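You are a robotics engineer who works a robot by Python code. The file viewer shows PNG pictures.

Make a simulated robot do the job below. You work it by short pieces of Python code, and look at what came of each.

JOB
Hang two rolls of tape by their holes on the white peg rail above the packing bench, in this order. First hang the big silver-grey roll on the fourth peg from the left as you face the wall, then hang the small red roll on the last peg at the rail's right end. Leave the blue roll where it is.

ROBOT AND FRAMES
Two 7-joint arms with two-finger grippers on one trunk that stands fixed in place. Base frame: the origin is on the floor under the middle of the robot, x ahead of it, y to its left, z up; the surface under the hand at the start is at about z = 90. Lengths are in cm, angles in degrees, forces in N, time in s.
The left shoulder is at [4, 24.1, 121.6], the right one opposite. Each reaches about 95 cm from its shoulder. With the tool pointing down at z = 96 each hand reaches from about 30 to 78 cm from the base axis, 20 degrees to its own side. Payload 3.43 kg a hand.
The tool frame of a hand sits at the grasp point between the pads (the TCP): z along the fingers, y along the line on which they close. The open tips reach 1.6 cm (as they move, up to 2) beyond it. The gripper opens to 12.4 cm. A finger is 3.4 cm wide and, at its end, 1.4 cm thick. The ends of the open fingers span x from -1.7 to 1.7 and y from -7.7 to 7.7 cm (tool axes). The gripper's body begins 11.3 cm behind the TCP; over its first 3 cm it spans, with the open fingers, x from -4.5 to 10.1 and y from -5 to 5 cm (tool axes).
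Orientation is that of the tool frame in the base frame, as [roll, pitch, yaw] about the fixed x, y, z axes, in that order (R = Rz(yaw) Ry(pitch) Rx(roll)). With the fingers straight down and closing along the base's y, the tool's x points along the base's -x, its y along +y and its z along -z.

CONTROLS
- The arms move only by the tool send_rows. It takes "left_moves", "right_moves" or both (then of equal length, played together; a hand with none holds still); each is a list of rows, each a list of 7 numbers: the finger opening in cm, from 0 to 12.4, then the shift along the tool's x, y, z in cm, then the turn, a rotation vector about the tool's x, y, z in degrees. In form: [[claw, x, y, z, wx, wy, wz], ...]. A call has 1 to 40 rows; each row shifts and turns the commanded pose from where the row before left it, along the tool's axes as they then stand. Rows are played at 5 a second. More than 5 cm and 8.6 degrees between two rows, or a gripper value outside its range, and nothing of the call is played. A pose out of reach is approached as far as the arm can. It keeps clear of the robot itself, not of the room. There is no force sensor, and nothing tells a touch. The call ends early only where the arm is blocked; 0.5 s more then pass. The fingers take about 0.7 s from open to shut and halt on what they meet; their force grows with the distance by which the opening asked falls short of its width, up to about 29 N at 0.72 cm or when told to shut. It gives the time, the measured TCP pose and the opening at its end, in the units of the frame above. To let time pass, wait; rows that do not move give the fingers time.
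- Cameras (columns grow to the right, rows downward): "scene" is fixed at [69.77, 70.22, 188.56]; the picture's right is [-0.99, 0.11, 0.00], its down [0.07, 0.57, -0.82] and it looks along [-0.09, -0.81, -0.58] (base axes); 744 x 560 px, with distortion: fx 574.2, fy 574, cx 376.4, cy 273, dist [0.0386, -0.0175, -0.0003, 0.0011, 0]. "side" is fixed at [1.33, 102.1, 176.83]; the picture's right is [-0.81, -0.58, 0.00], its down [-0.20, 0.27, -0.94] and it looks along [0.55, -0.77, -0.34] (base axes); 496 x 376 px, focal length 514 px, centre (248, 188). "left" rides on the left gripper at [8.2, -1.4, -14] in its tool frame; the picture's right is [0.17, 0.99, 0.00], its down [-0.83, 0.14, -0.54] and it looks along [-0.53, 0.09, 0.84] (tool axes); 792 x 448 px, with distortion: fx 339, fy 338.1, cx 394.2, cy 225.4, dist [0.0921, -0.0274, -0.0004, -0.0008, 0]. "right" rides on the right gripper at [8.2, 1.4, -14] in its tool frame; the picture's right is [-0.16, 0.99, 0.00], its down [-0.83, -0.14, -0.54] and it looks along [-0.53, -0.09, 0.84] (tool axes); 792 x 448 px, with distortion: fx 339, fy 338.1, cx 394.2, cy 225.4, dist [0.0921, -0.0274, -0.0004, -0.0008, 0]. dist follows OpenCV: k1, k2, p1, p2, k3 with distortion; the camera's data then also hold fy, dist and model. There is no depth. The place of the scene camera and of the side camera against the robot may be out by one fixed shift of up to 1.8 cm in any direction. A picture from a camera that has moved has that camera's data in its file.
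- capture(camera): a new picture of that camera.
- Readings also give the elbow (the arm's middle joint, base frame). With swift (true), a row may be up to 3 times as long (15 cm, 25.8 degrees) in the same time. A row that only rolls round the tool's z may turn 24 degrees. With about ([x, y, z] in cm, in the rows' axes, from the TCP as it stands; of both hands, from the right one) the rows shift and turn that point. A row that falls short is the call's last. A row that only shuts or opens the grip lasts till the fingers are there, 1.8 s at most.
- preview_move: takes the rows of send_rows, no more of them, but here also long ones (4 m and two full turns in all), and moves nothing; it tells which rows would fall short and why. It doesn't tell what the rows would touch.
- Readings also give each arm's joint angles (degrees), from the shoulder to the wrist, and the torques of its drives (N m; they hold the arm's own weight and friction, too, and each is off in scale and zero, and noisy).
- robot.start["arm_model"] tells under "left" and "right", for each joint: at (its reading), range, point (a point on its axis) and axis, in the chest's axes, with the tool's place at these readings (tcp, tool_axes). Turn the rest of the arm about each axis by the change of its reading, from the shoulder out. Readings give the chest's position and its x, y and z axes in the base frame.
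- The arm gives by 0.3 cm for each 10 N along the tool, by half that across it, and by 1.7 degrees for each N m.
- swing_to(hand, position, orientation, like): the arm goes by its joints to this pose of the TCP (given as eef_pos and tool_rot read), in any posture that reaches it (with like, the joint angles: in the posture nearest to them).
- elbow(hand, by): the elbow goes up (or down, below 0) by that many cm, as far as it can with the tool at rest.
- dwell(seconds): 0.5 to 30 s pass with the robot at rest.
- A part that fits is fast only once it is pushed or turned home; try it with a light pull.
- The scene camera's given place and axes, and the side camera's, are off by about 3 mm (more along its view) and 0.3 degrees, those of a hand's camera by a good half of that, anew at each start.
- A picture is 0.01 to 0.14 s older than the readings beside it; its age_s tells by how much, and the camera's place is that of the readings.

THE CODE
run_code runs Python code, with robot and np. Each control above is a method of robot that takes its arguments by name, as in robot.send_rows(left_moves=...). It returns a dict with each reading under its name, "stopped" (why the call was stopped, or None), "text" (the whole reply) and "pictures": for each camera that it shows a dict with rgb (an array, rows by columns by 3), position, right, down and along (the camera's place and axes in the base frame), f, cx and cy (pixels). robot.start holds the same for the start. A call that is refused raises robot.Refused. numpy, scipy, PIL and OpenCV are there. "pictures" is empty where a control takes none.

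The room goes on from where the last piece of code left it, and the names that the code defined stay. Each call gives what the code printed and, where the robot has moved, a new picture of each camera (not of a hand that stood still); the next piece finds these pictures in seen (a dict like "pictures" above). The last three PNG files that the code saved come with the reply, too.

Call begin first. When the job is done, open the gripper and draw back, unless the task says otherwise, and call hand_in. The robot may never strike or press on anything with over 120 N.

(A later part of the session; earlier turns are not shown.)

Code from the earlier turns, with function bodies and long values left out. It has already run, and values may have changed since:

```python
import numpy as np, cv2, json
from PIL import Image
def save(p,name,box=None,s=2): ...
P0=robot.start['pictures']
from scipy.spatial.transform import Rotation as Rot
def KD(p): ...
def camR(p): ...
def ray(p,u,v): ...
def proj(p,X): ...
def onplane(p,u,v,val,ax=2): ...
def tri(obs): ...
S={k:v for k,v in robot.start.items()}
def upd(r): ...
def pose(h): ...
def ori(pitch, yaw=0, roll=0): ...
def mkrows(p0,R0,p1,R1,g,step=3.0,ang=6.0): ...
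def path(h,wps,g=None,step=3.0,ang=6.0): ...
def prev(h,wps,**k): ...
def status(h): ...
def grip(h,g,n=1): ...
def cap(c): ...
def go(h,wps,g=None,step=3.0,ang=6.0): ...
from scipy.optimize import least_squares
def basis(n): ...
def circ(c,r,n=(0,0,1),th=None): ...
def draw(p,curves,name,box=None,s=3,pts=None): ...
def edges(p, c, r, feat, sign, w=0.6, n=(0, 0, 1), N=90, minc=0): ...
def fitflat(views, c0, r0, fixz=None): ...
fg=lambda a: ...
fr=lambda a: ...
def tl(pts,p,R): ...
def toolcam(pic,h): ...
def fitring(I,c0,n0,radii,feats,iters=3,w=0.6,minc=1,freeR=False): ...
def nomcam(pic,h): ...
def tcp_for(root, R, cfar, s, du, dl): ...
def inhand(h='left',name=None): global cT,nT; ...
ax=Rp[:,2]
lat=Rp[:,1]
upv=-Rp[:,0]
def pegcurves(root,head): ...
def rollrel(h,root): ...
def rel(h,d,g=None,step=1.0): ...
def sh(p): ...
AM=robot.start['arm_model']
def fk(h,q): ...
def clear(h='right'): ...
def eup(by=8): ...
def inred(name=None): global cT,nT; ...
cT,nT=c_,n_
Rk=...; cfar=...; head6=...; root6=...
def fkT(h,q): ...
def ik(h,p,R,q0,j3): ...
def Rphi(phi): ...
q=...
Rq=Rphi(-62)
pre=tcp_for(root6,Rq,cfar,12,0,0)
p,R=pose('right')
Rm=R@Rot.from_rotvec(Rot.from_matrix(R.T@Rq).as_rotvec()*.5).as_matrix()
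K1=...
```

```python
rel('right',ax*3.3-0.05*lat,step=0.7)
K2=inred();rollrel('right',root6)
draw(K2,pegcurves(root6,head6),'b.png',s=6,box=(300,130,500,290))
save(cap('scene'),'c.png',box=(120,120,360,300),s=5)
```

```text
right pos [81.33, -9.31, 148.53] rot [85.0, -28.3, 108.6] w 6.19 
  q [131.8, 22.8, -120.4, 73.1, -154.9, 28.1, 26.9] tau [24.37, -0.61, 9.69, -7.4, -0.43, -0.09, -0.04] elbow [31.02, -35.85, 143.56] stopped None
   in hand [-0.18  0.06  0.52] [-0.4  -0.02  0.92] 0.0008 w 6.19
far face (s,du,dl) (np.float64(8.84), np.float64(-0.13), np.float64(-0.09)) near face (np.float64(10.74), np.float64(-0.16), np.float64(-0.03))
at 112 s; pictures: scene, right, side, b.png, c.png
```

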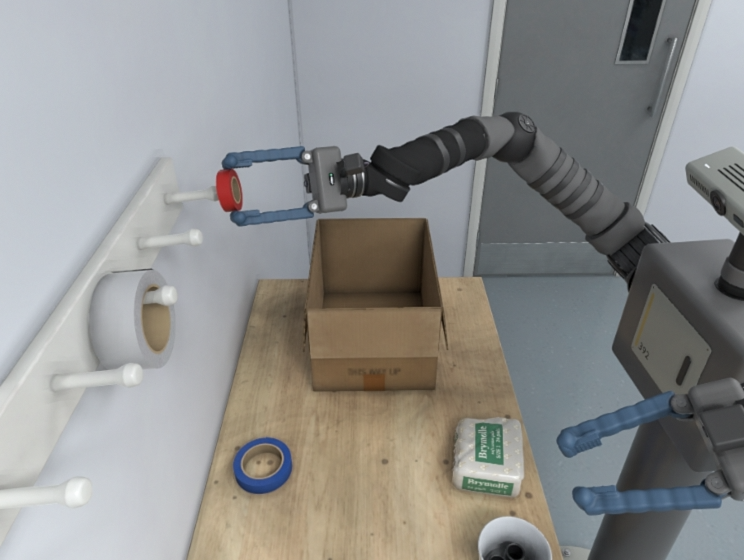

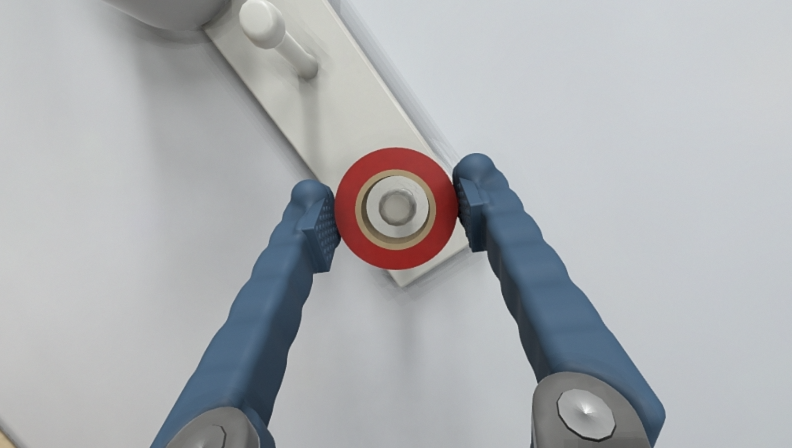

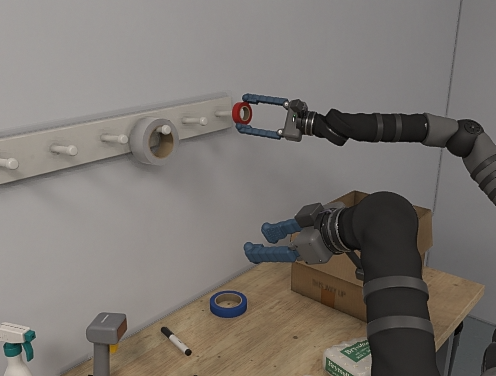

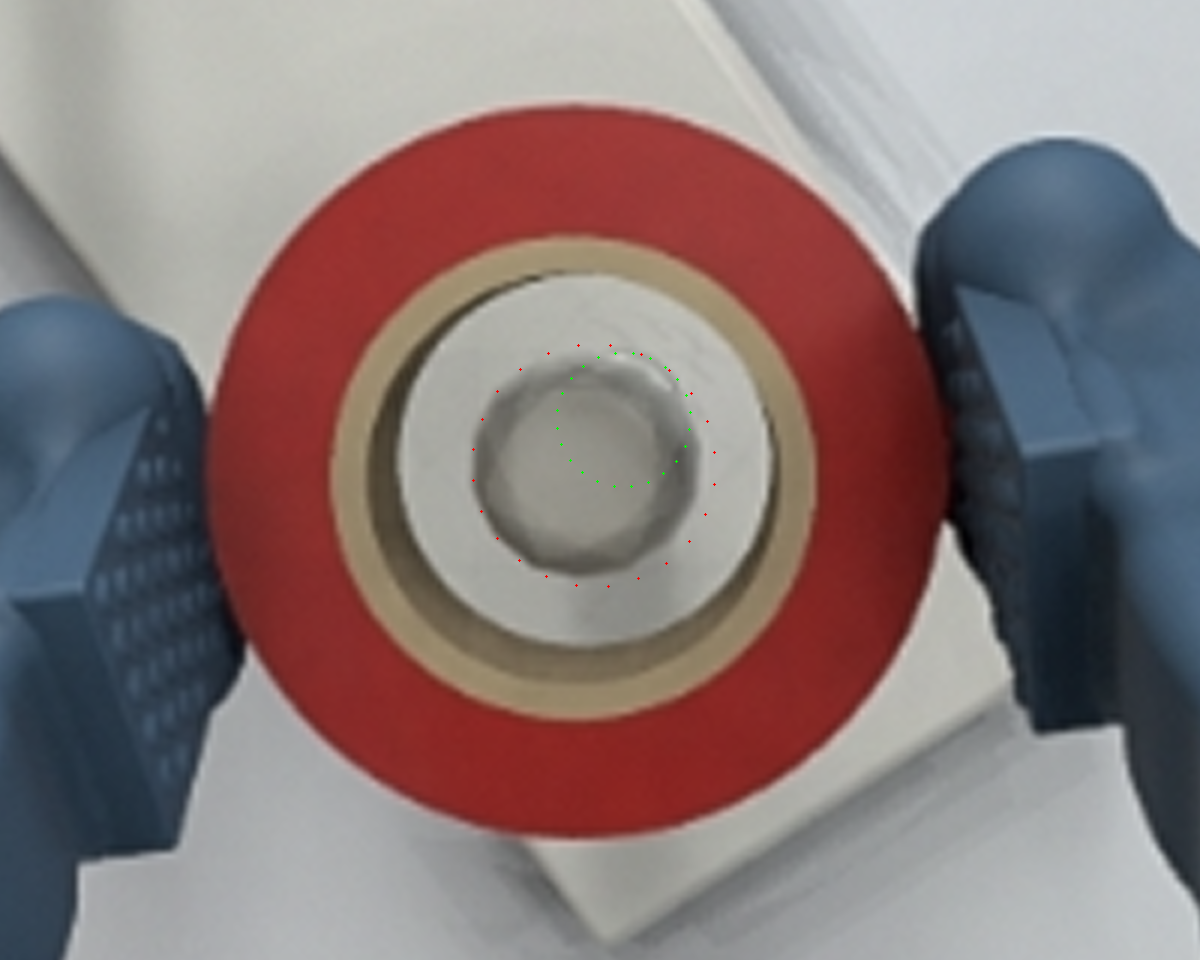

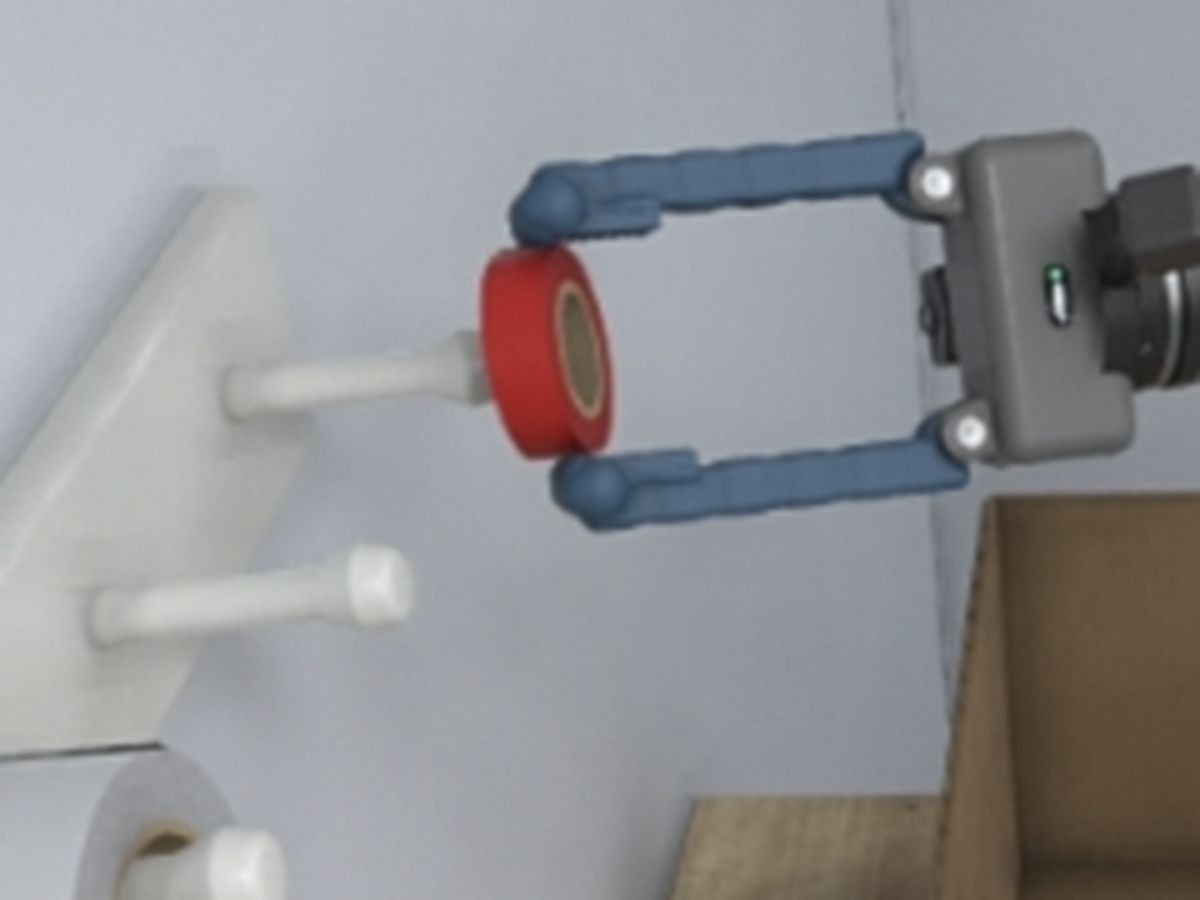

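```python
rel('right',ax*3.2-0.08*upv-0.05*lat,step=0.55)
K3=inred();rollrel('right',root6)
draw(K3,pegcurves(root6,head6),'a.png',s=6,box=(300,130,500,290))
if S['right_width']>5.9 and abs(cT[2]-0.52)<0.15:
    rel('right',ax*3.8,step=0.6)
    K4=inred();rollrel('right',root6)
    draw(K4,pegcurves(root6,head6),'b.png',s=6,box=(300,130,500,290))
save(cap('scene'),'c.png',box=(120,120,360,300),s=5)
```

```text
right pos [84.54, -9.71, 148.01] rot [85.0, -28.3, 108.6] w 6.19 
  q [127.3, 20.3, -118.2, 64.3, -150.7, 23.5, 22.3] tau [26.16, 0.05, 8.43, -7.25, -0.35, -0.1, -0.07] elbow [33.27, -34.06, 141.73] stopped None
   in hand [-0.17  0.06  0.52] [-0.4  -0.03  0.91] 0.0004 w 6.19
far face (s,du,dl) (np.float64(5.57), np.float64(-0.04), np.float64(-0.01)) near face (np.float64(7.47), np.float64(-0.06), np.float64(0.05))
right pos [88.08, -10.17, 147.52] rot [84.9, -28.3, 108.6] w 6.19 
  q [124.1, 14.9, -121.2, 51.5, -141.0, 15.0, 18.8] tau [28.16, -0.59, 7.29, -7.17, -0.16, -0.27, -0.1] elbow [34.9, -31.08, 140.5] stopped None
   in hand [-0.17  0.06  0.5 ] [-0.4  -0.02  0.91] 0.0006 w 6.19
far face (s,du,dl) (np.float64(1.98), np.float64(-0.03), np.float64(0.1)) near face (np.float64(3.88), np.float64(-0.04), np.float64(0.15))
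at 116 s; pictures: scene, right, side, a.png, b.png, c.png
```

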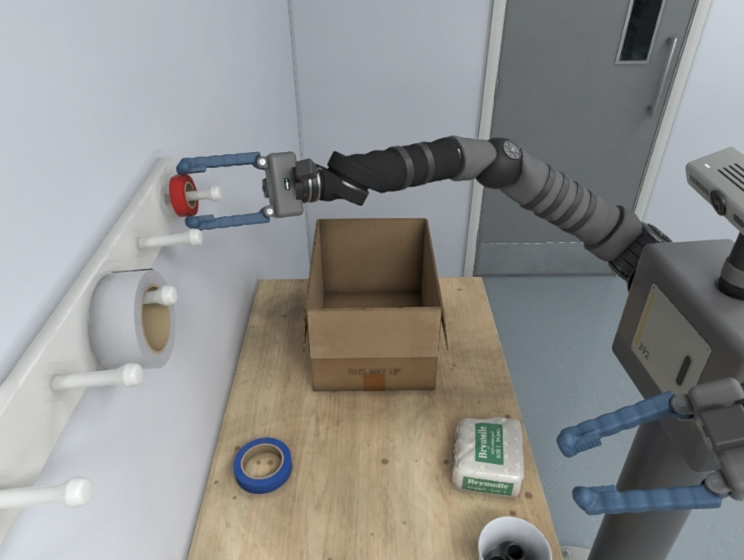

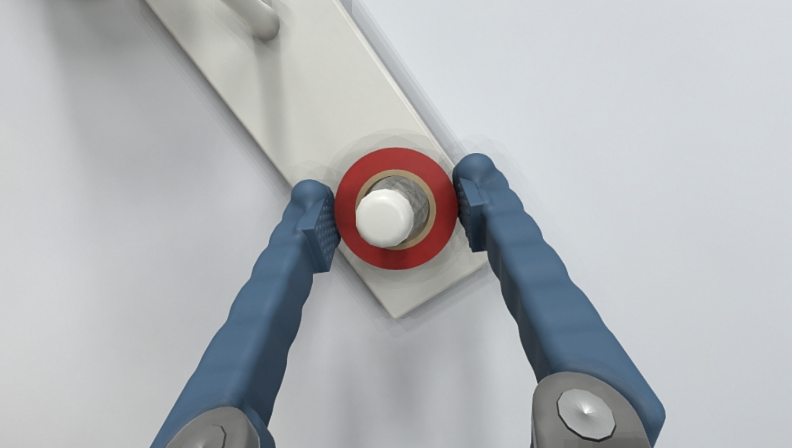

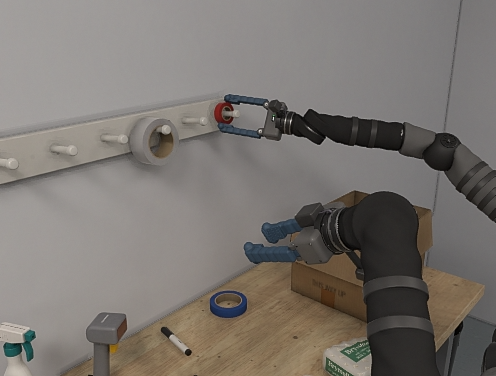

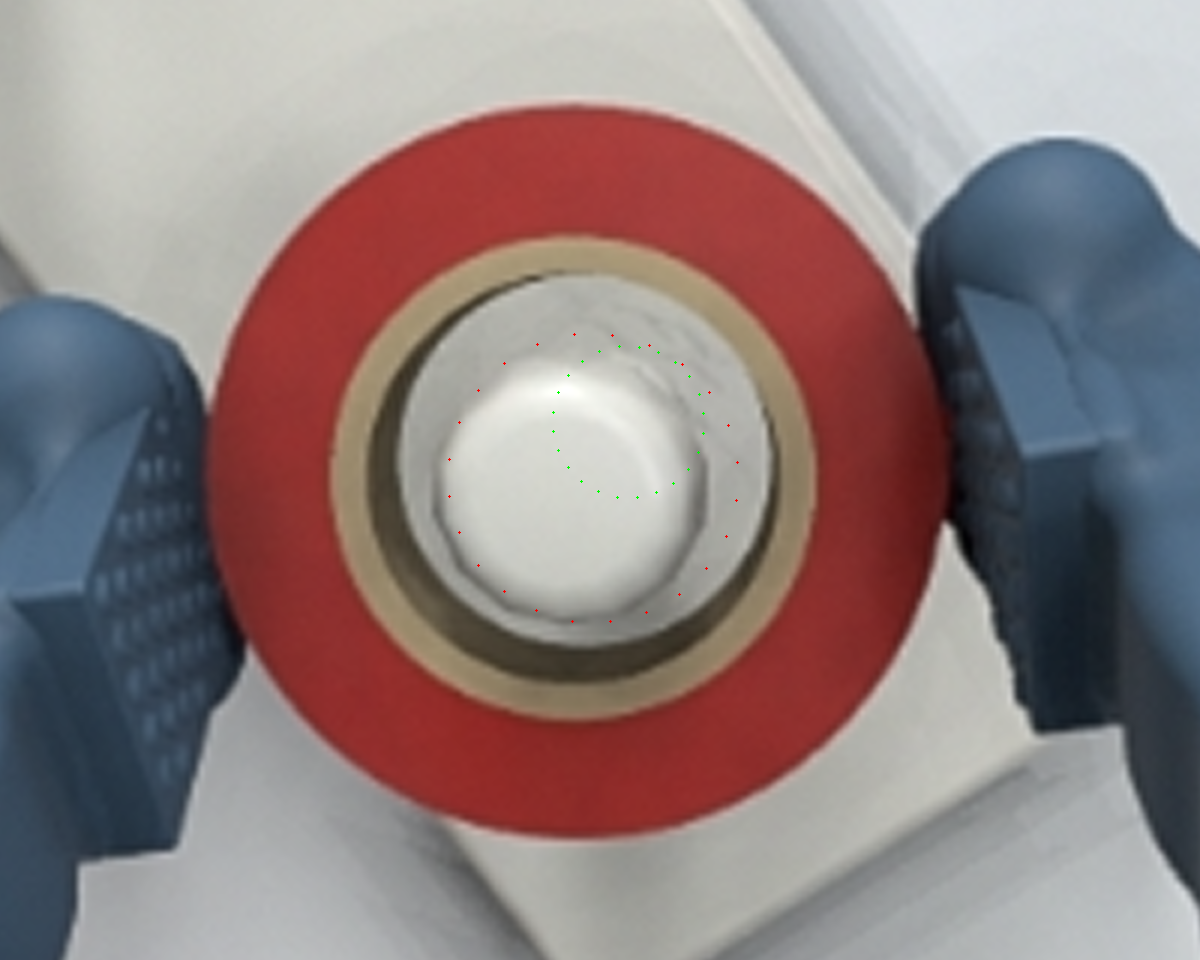

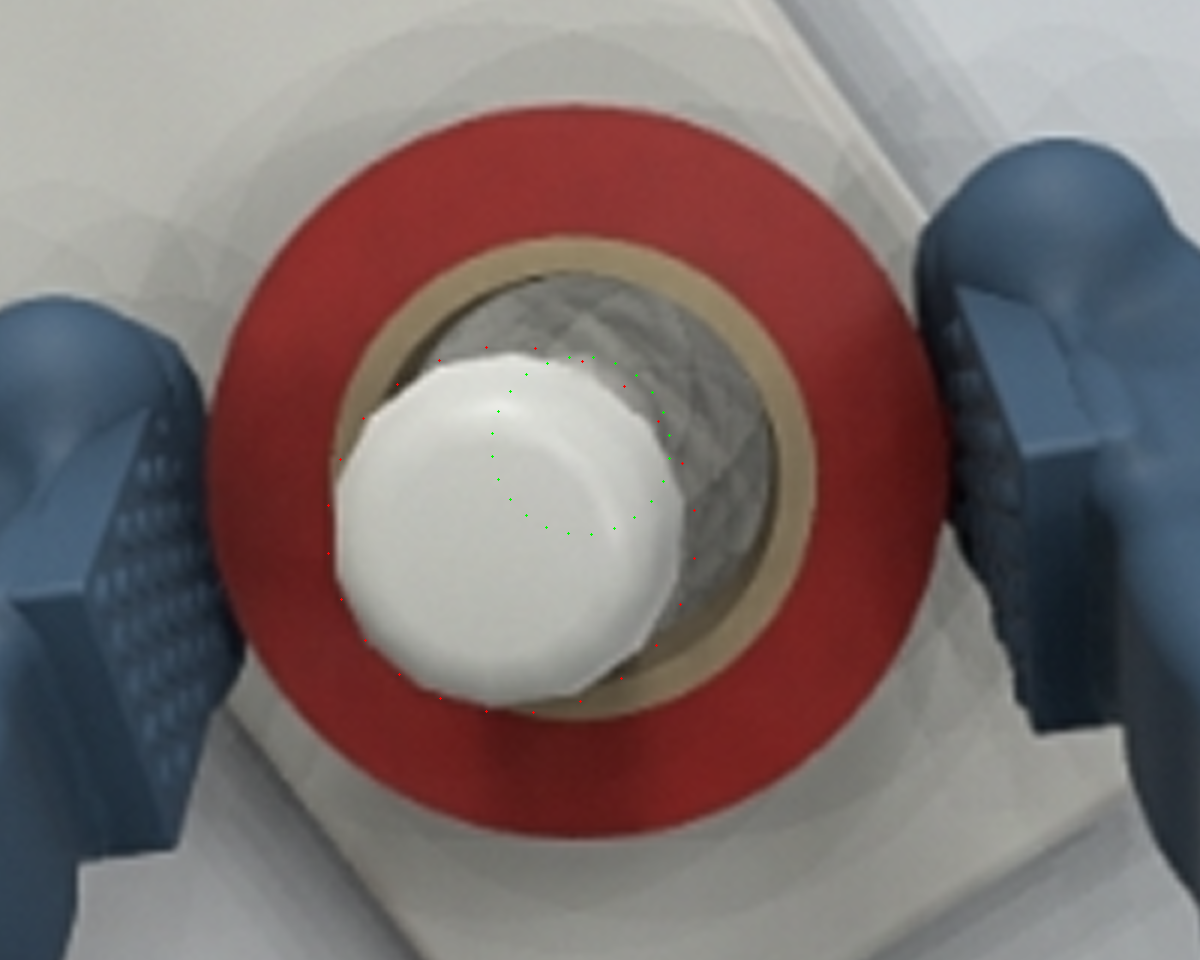

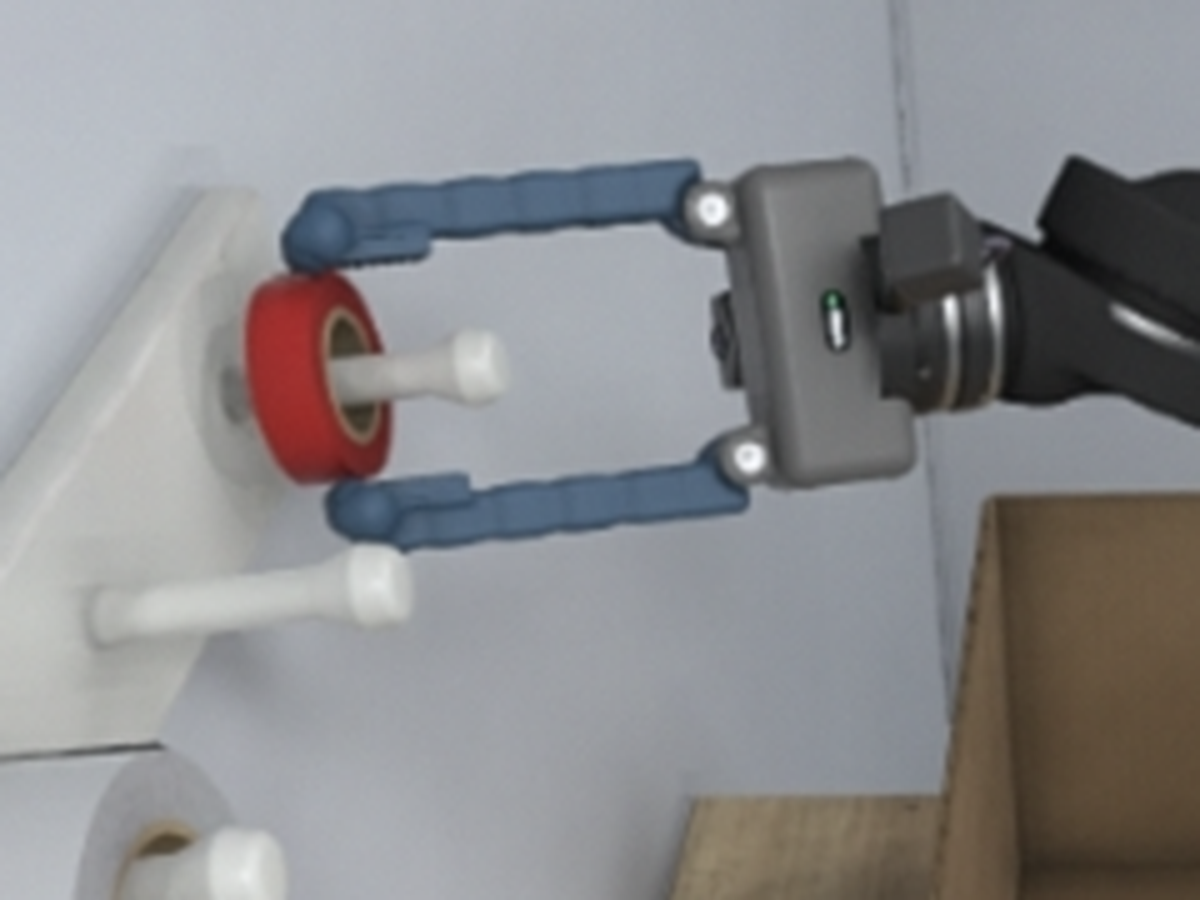

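```python
rel('right',ax*0.3-0.8*upv+0.1*lat,step=0.3)
K5=inred();rollrel('right',root6)
grip('right',6.6,2);grip('right',7.6,2);grip('right',9.2,2)
K6=inred('a.png');rollrel('right',root6)
save(cap('scene'),'c.png',box=(120,120,360,300),s=5)
```

```text
right pos [88.4, -10.0, 146.81] rot [84.9, -28.3, 108.6] w 6.19 
  q [122.6, 15.2, -119.2, 51.7, -144.0, 15.9, 19.3] tau [27.17, -0.16, 8.38, -6.44, -0.26, -0.21, -0.04] elbow [35.18, -30.93, 139.54] stopped None
   in hand [-0.17  0.06  0.52] [-0.41 -0.01  0.91] 0.0004 w 6.19
far face (s,du,dl) (np.float64(1.57), np.float64(0.64), np.float64(-0.09)) near face (np.float64(3.47), np.float64(0.62), np.float64(-0.06))
right pos [88.4, -10.0, 146.8] rot [84.9, -28.3, 108.6] w 6.54 
  q [122.6, 15.2, -119.2, 51.7, -144.0, 15.8, 19.3] tau [27.11, -0.42, 7.52, -6.57, -0.18, -0.22, -0.18] elbow [35.18, -30.93, 139.54] stopped None
right pos [88.4, -9.99, 146.8] rot [84.9, -28.3, 108.6] w 7.54 
  q [122.6, 15.2, -119.2, 51.7, -144.0, 15.8, 19.3] tau [27.32, -0.39, 7.73, -6.76, -0.13, -0.14, -0.06] elbow [35.18, -30.93, 139.54] stopped None
right pos [88.35, -10.04, 146.57] rot [84.9, -28.3, 108.6] w 9.15 
  q [122.5, 15.3, -119.0, 51.8, -144.4, 16.0, 19.4] tau [27.12, 0.32, 7.23, -6.35, -0.17, -0.16, -0.12] elbow [35.29, -31.1, 139.6] stopped None
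   in hand [-0.75 -0.04  1.12] [-0.33 -0.02  0.94] 0.0006 w 9.15
far face (s,du,dl) (np.float64(0.81), np.float64(1.03), np.float64(-0.01)) near face (np.float64(2.7), np.float64(1.08), np.float64(0.17))
at 120 s; pictures: scene, right, side, a.png, c.png
```

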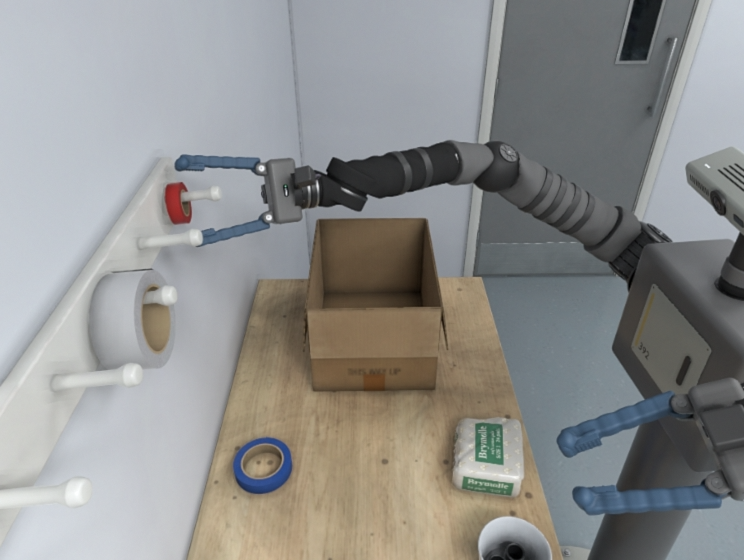

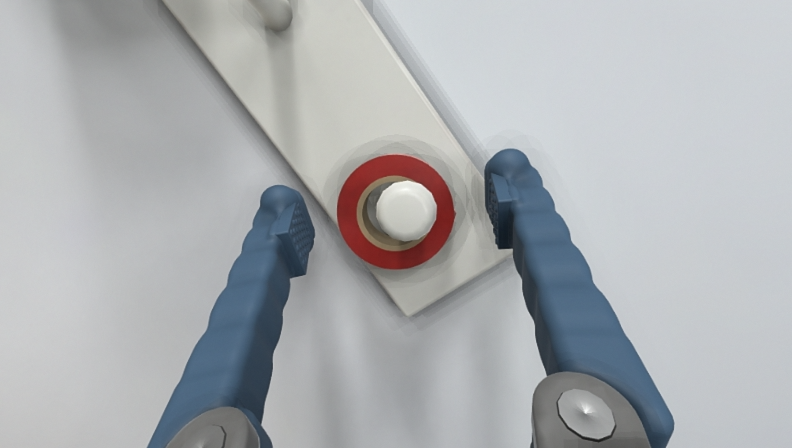

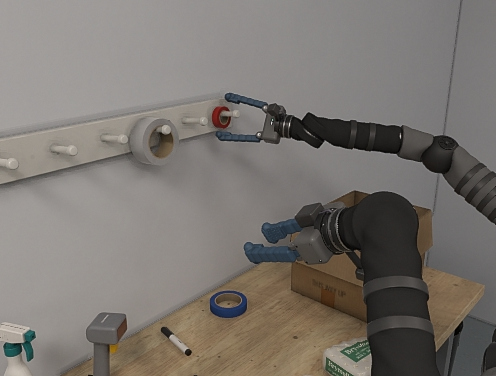

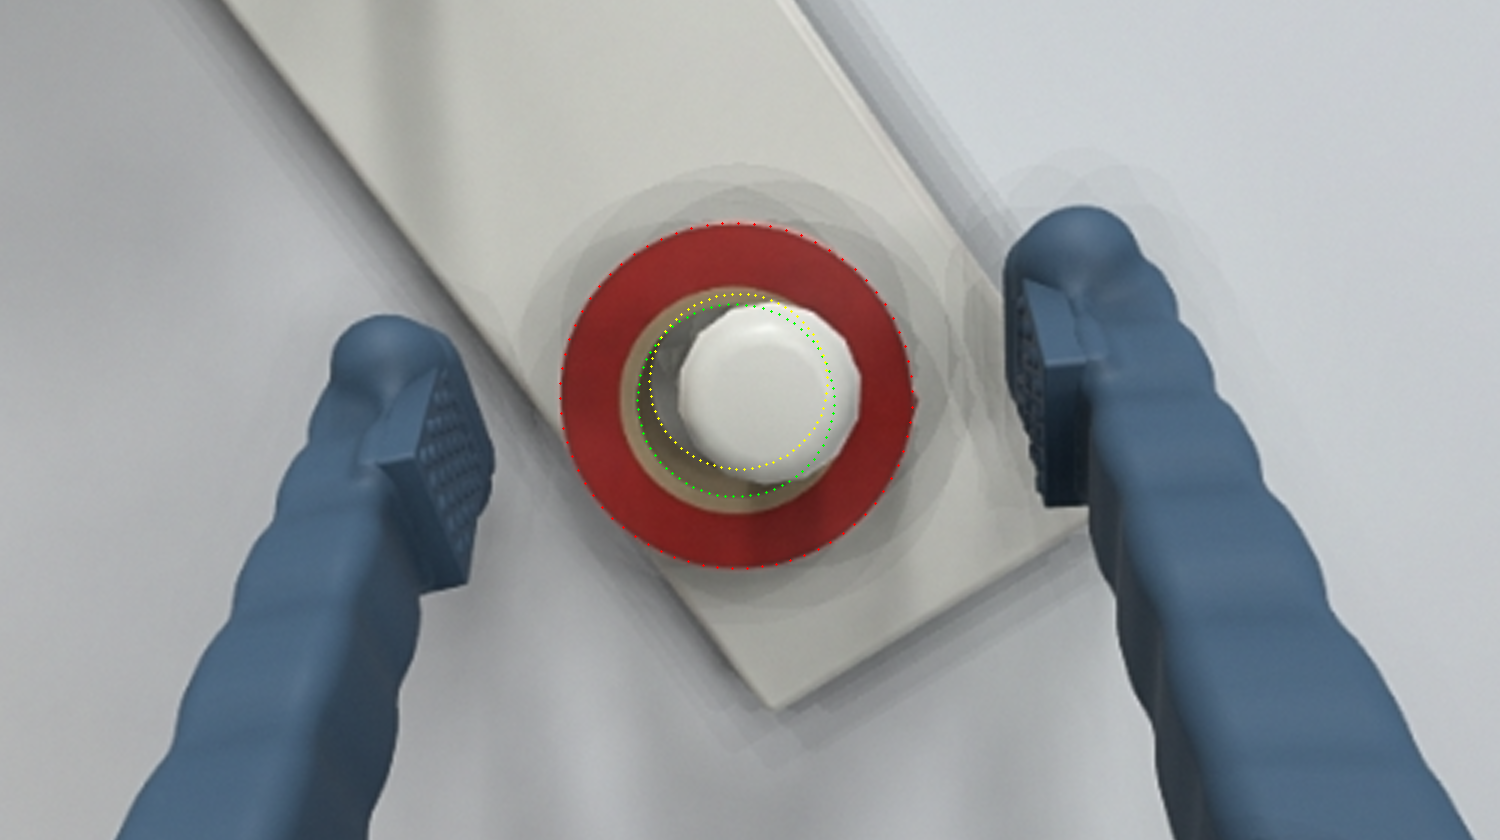

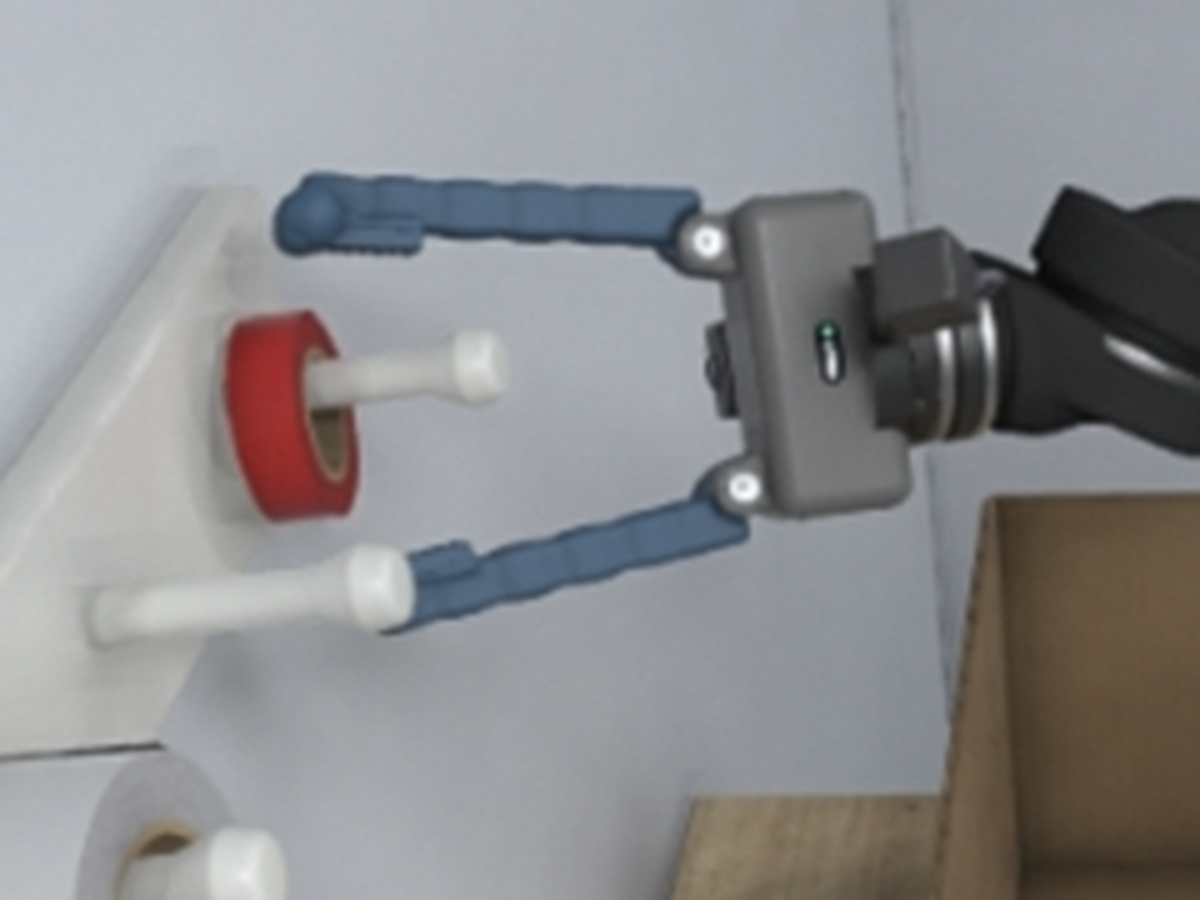

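```python
rel('right',-ax*11,step=1.2)
r=go('right',[([66,-12,143],Rm)],step=2.5,ang=5);clear()
grip('right',12.4,1);grip('left',12.4,1)
upd(robot.dwell(seconds=4))
sF=cap('scene');dF=cap('side');lF=cap('left')
Image.fromarray(np.hstack([P0['scene']['rgb'],sF['rgb']])).save('a.png')
save(dF,'b.png',box=(0,60,300,220),s=5)
save(lF,'c.png')
```

```text
right pos [77.53, -9.01, 148.02] rot [84.9, -28.3, 108.6] w 9.15 
  q [132.2, 27.7, -115.7, 83.2, -158.6, 36.4, 23.2] tau [23.54, -0.8, 9.74, -6.68, -0.36, -0.08, -0.15] elbow [29.69, -38.75, 143.06] stopped None
right pos [66.08, -12.07, 143.05] rot [135.5, -52.6, 39.1] w 9.15 
  q [146.5, 20.2, -116.1, 89.0, -125.5, 85.2, 26.1] tau [19.22, 1.56, 7.58, -8.12, -0.68, -0.38, -0.09] elbow [24.66, -34.18, 150.37] stopped None
   axis-to-box: upper, elbow, forearm, hand [37.6, 40.8, 39.8, 30.2] elbow [ 24.65 -34.14 150.28] wrist [ 44.44  -7.43 153.7 ] tcp [ 66.04 -12.01 143.1 ]
right pos [66.06, -12.07, 143.06] rot [135.5, -52.6, 39.2] w 12.39 
  q [146.5, 20.2, -116.1, 89.1, -125.5, 85.2, 26.1] tau [18.26, 1.41, 8.18, -7.6, -0.76, -0.52, -0.11] elbow [24.66, -34.18, 150.37] stopped None
left pos [45.03, 36.0, 138.13] rot [-143.8, 58.2, -149.2] w 12.41 
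  q [153.7, 84.5, -99.6, 127.6, -116.4, 90.3, -148.6] tau [7.26, -13.89, 5.36, -6.42, -0.57, -0.69, -0.14] elbow [7.36, 60.4, 127.35] stopped None
at 132 s; pictures: scene, right, left, side, a.png, b.png, c.png
```

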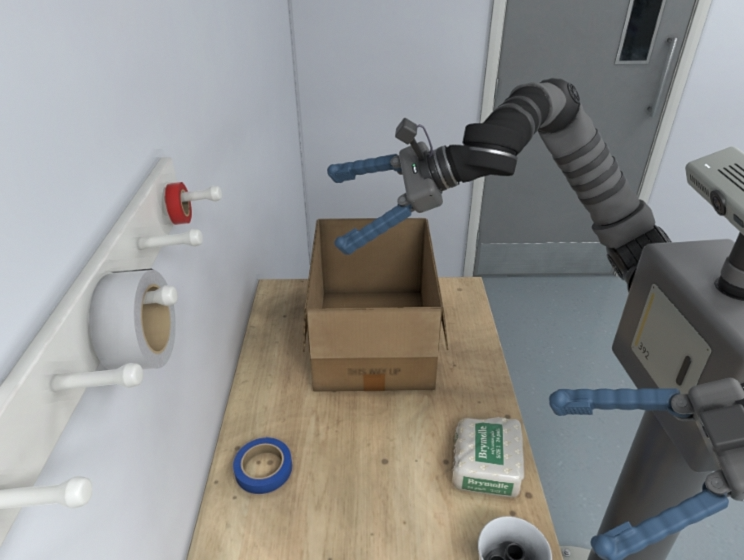

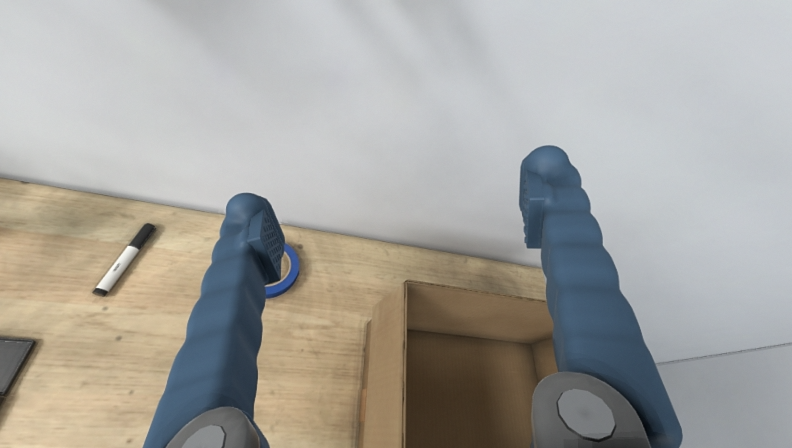

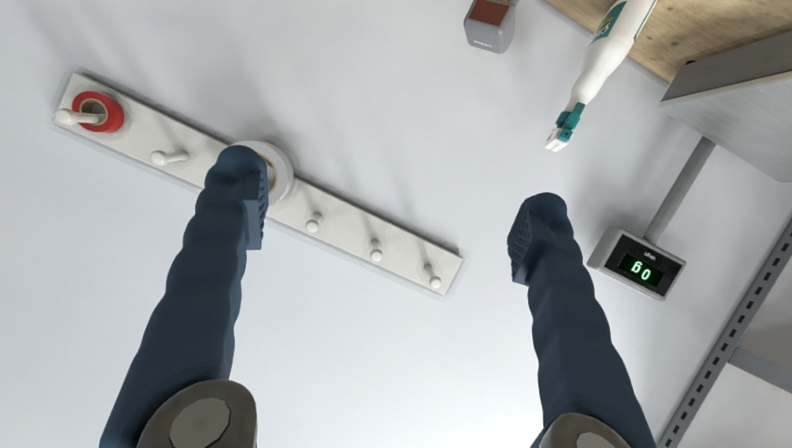

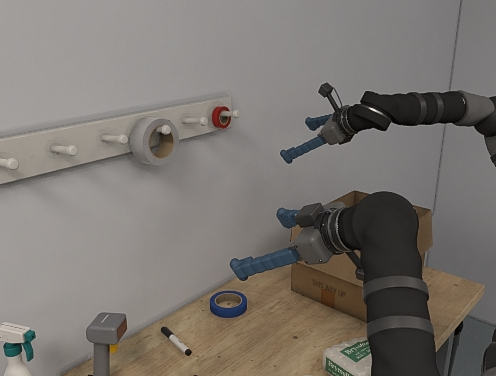

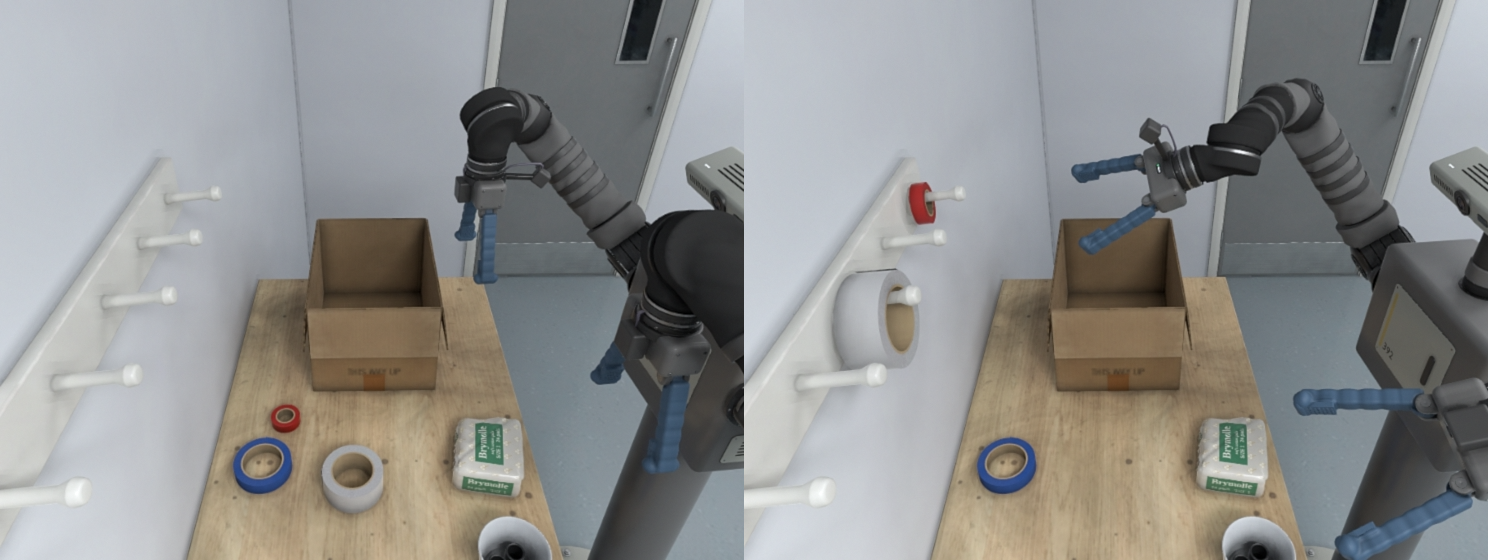

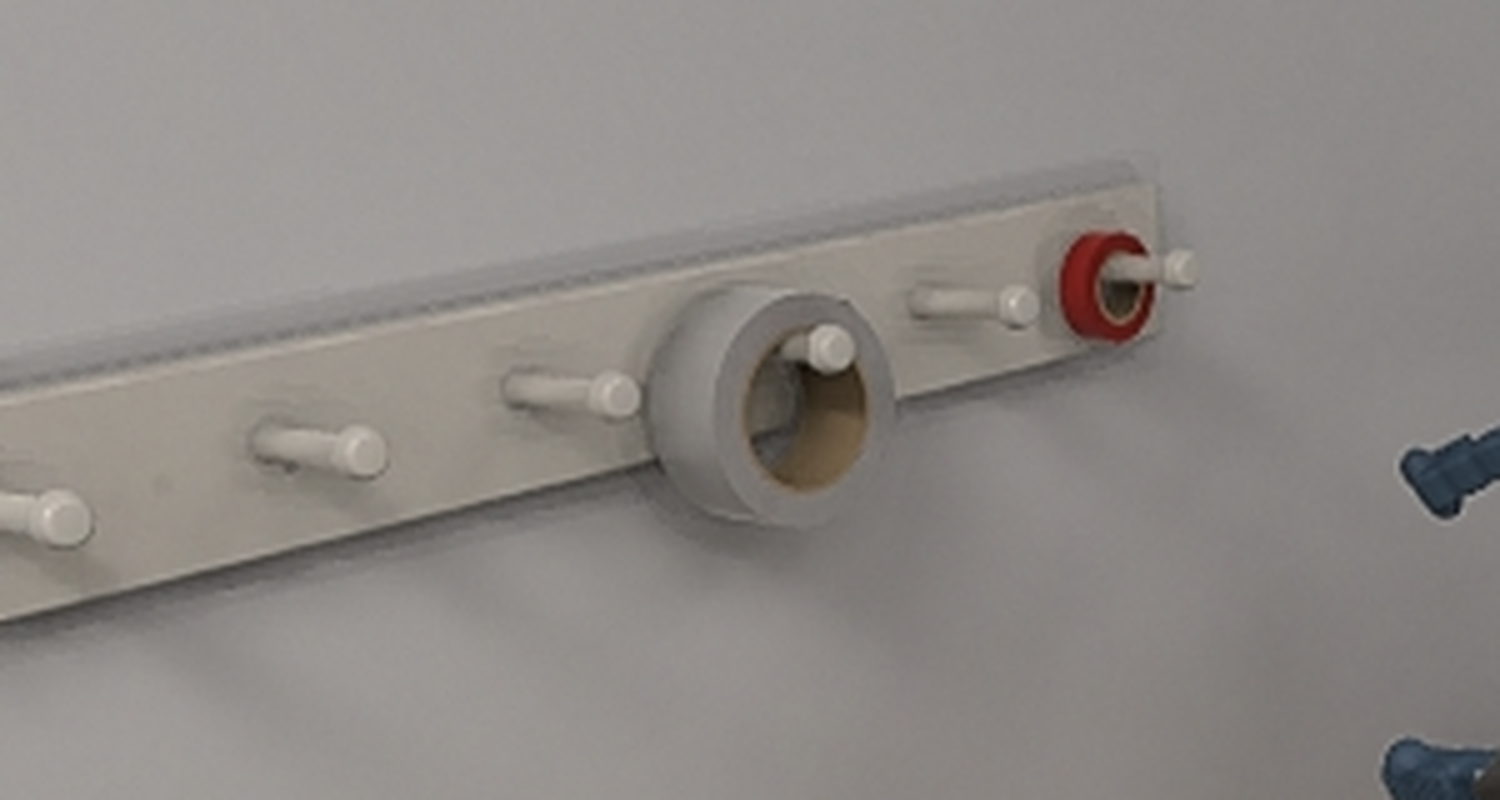

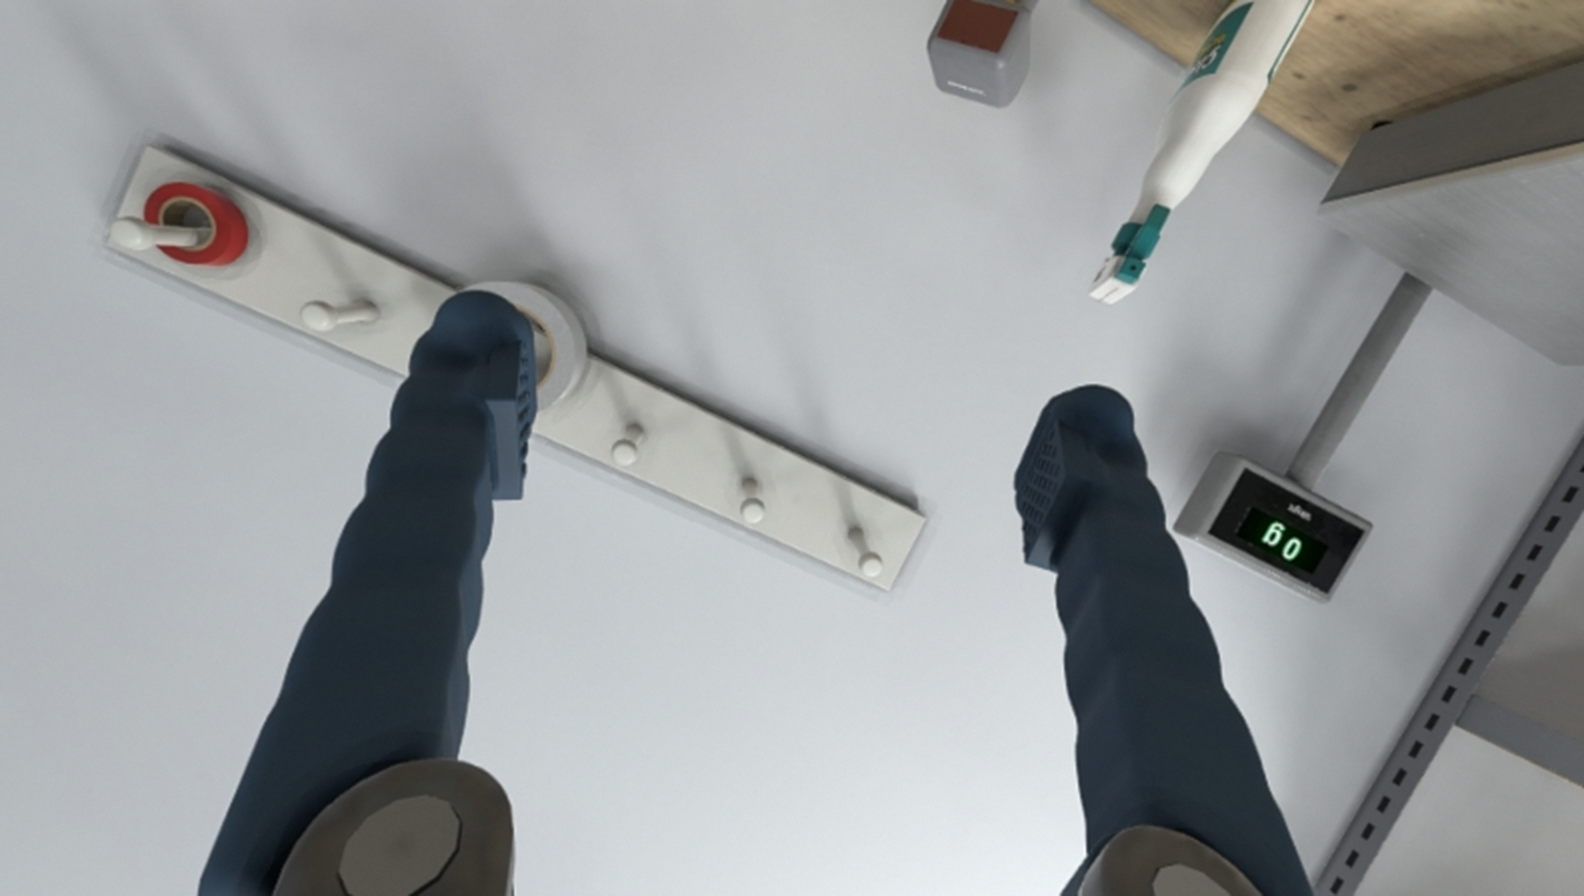

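Request:
hand_in()

```text
Handed in.
```

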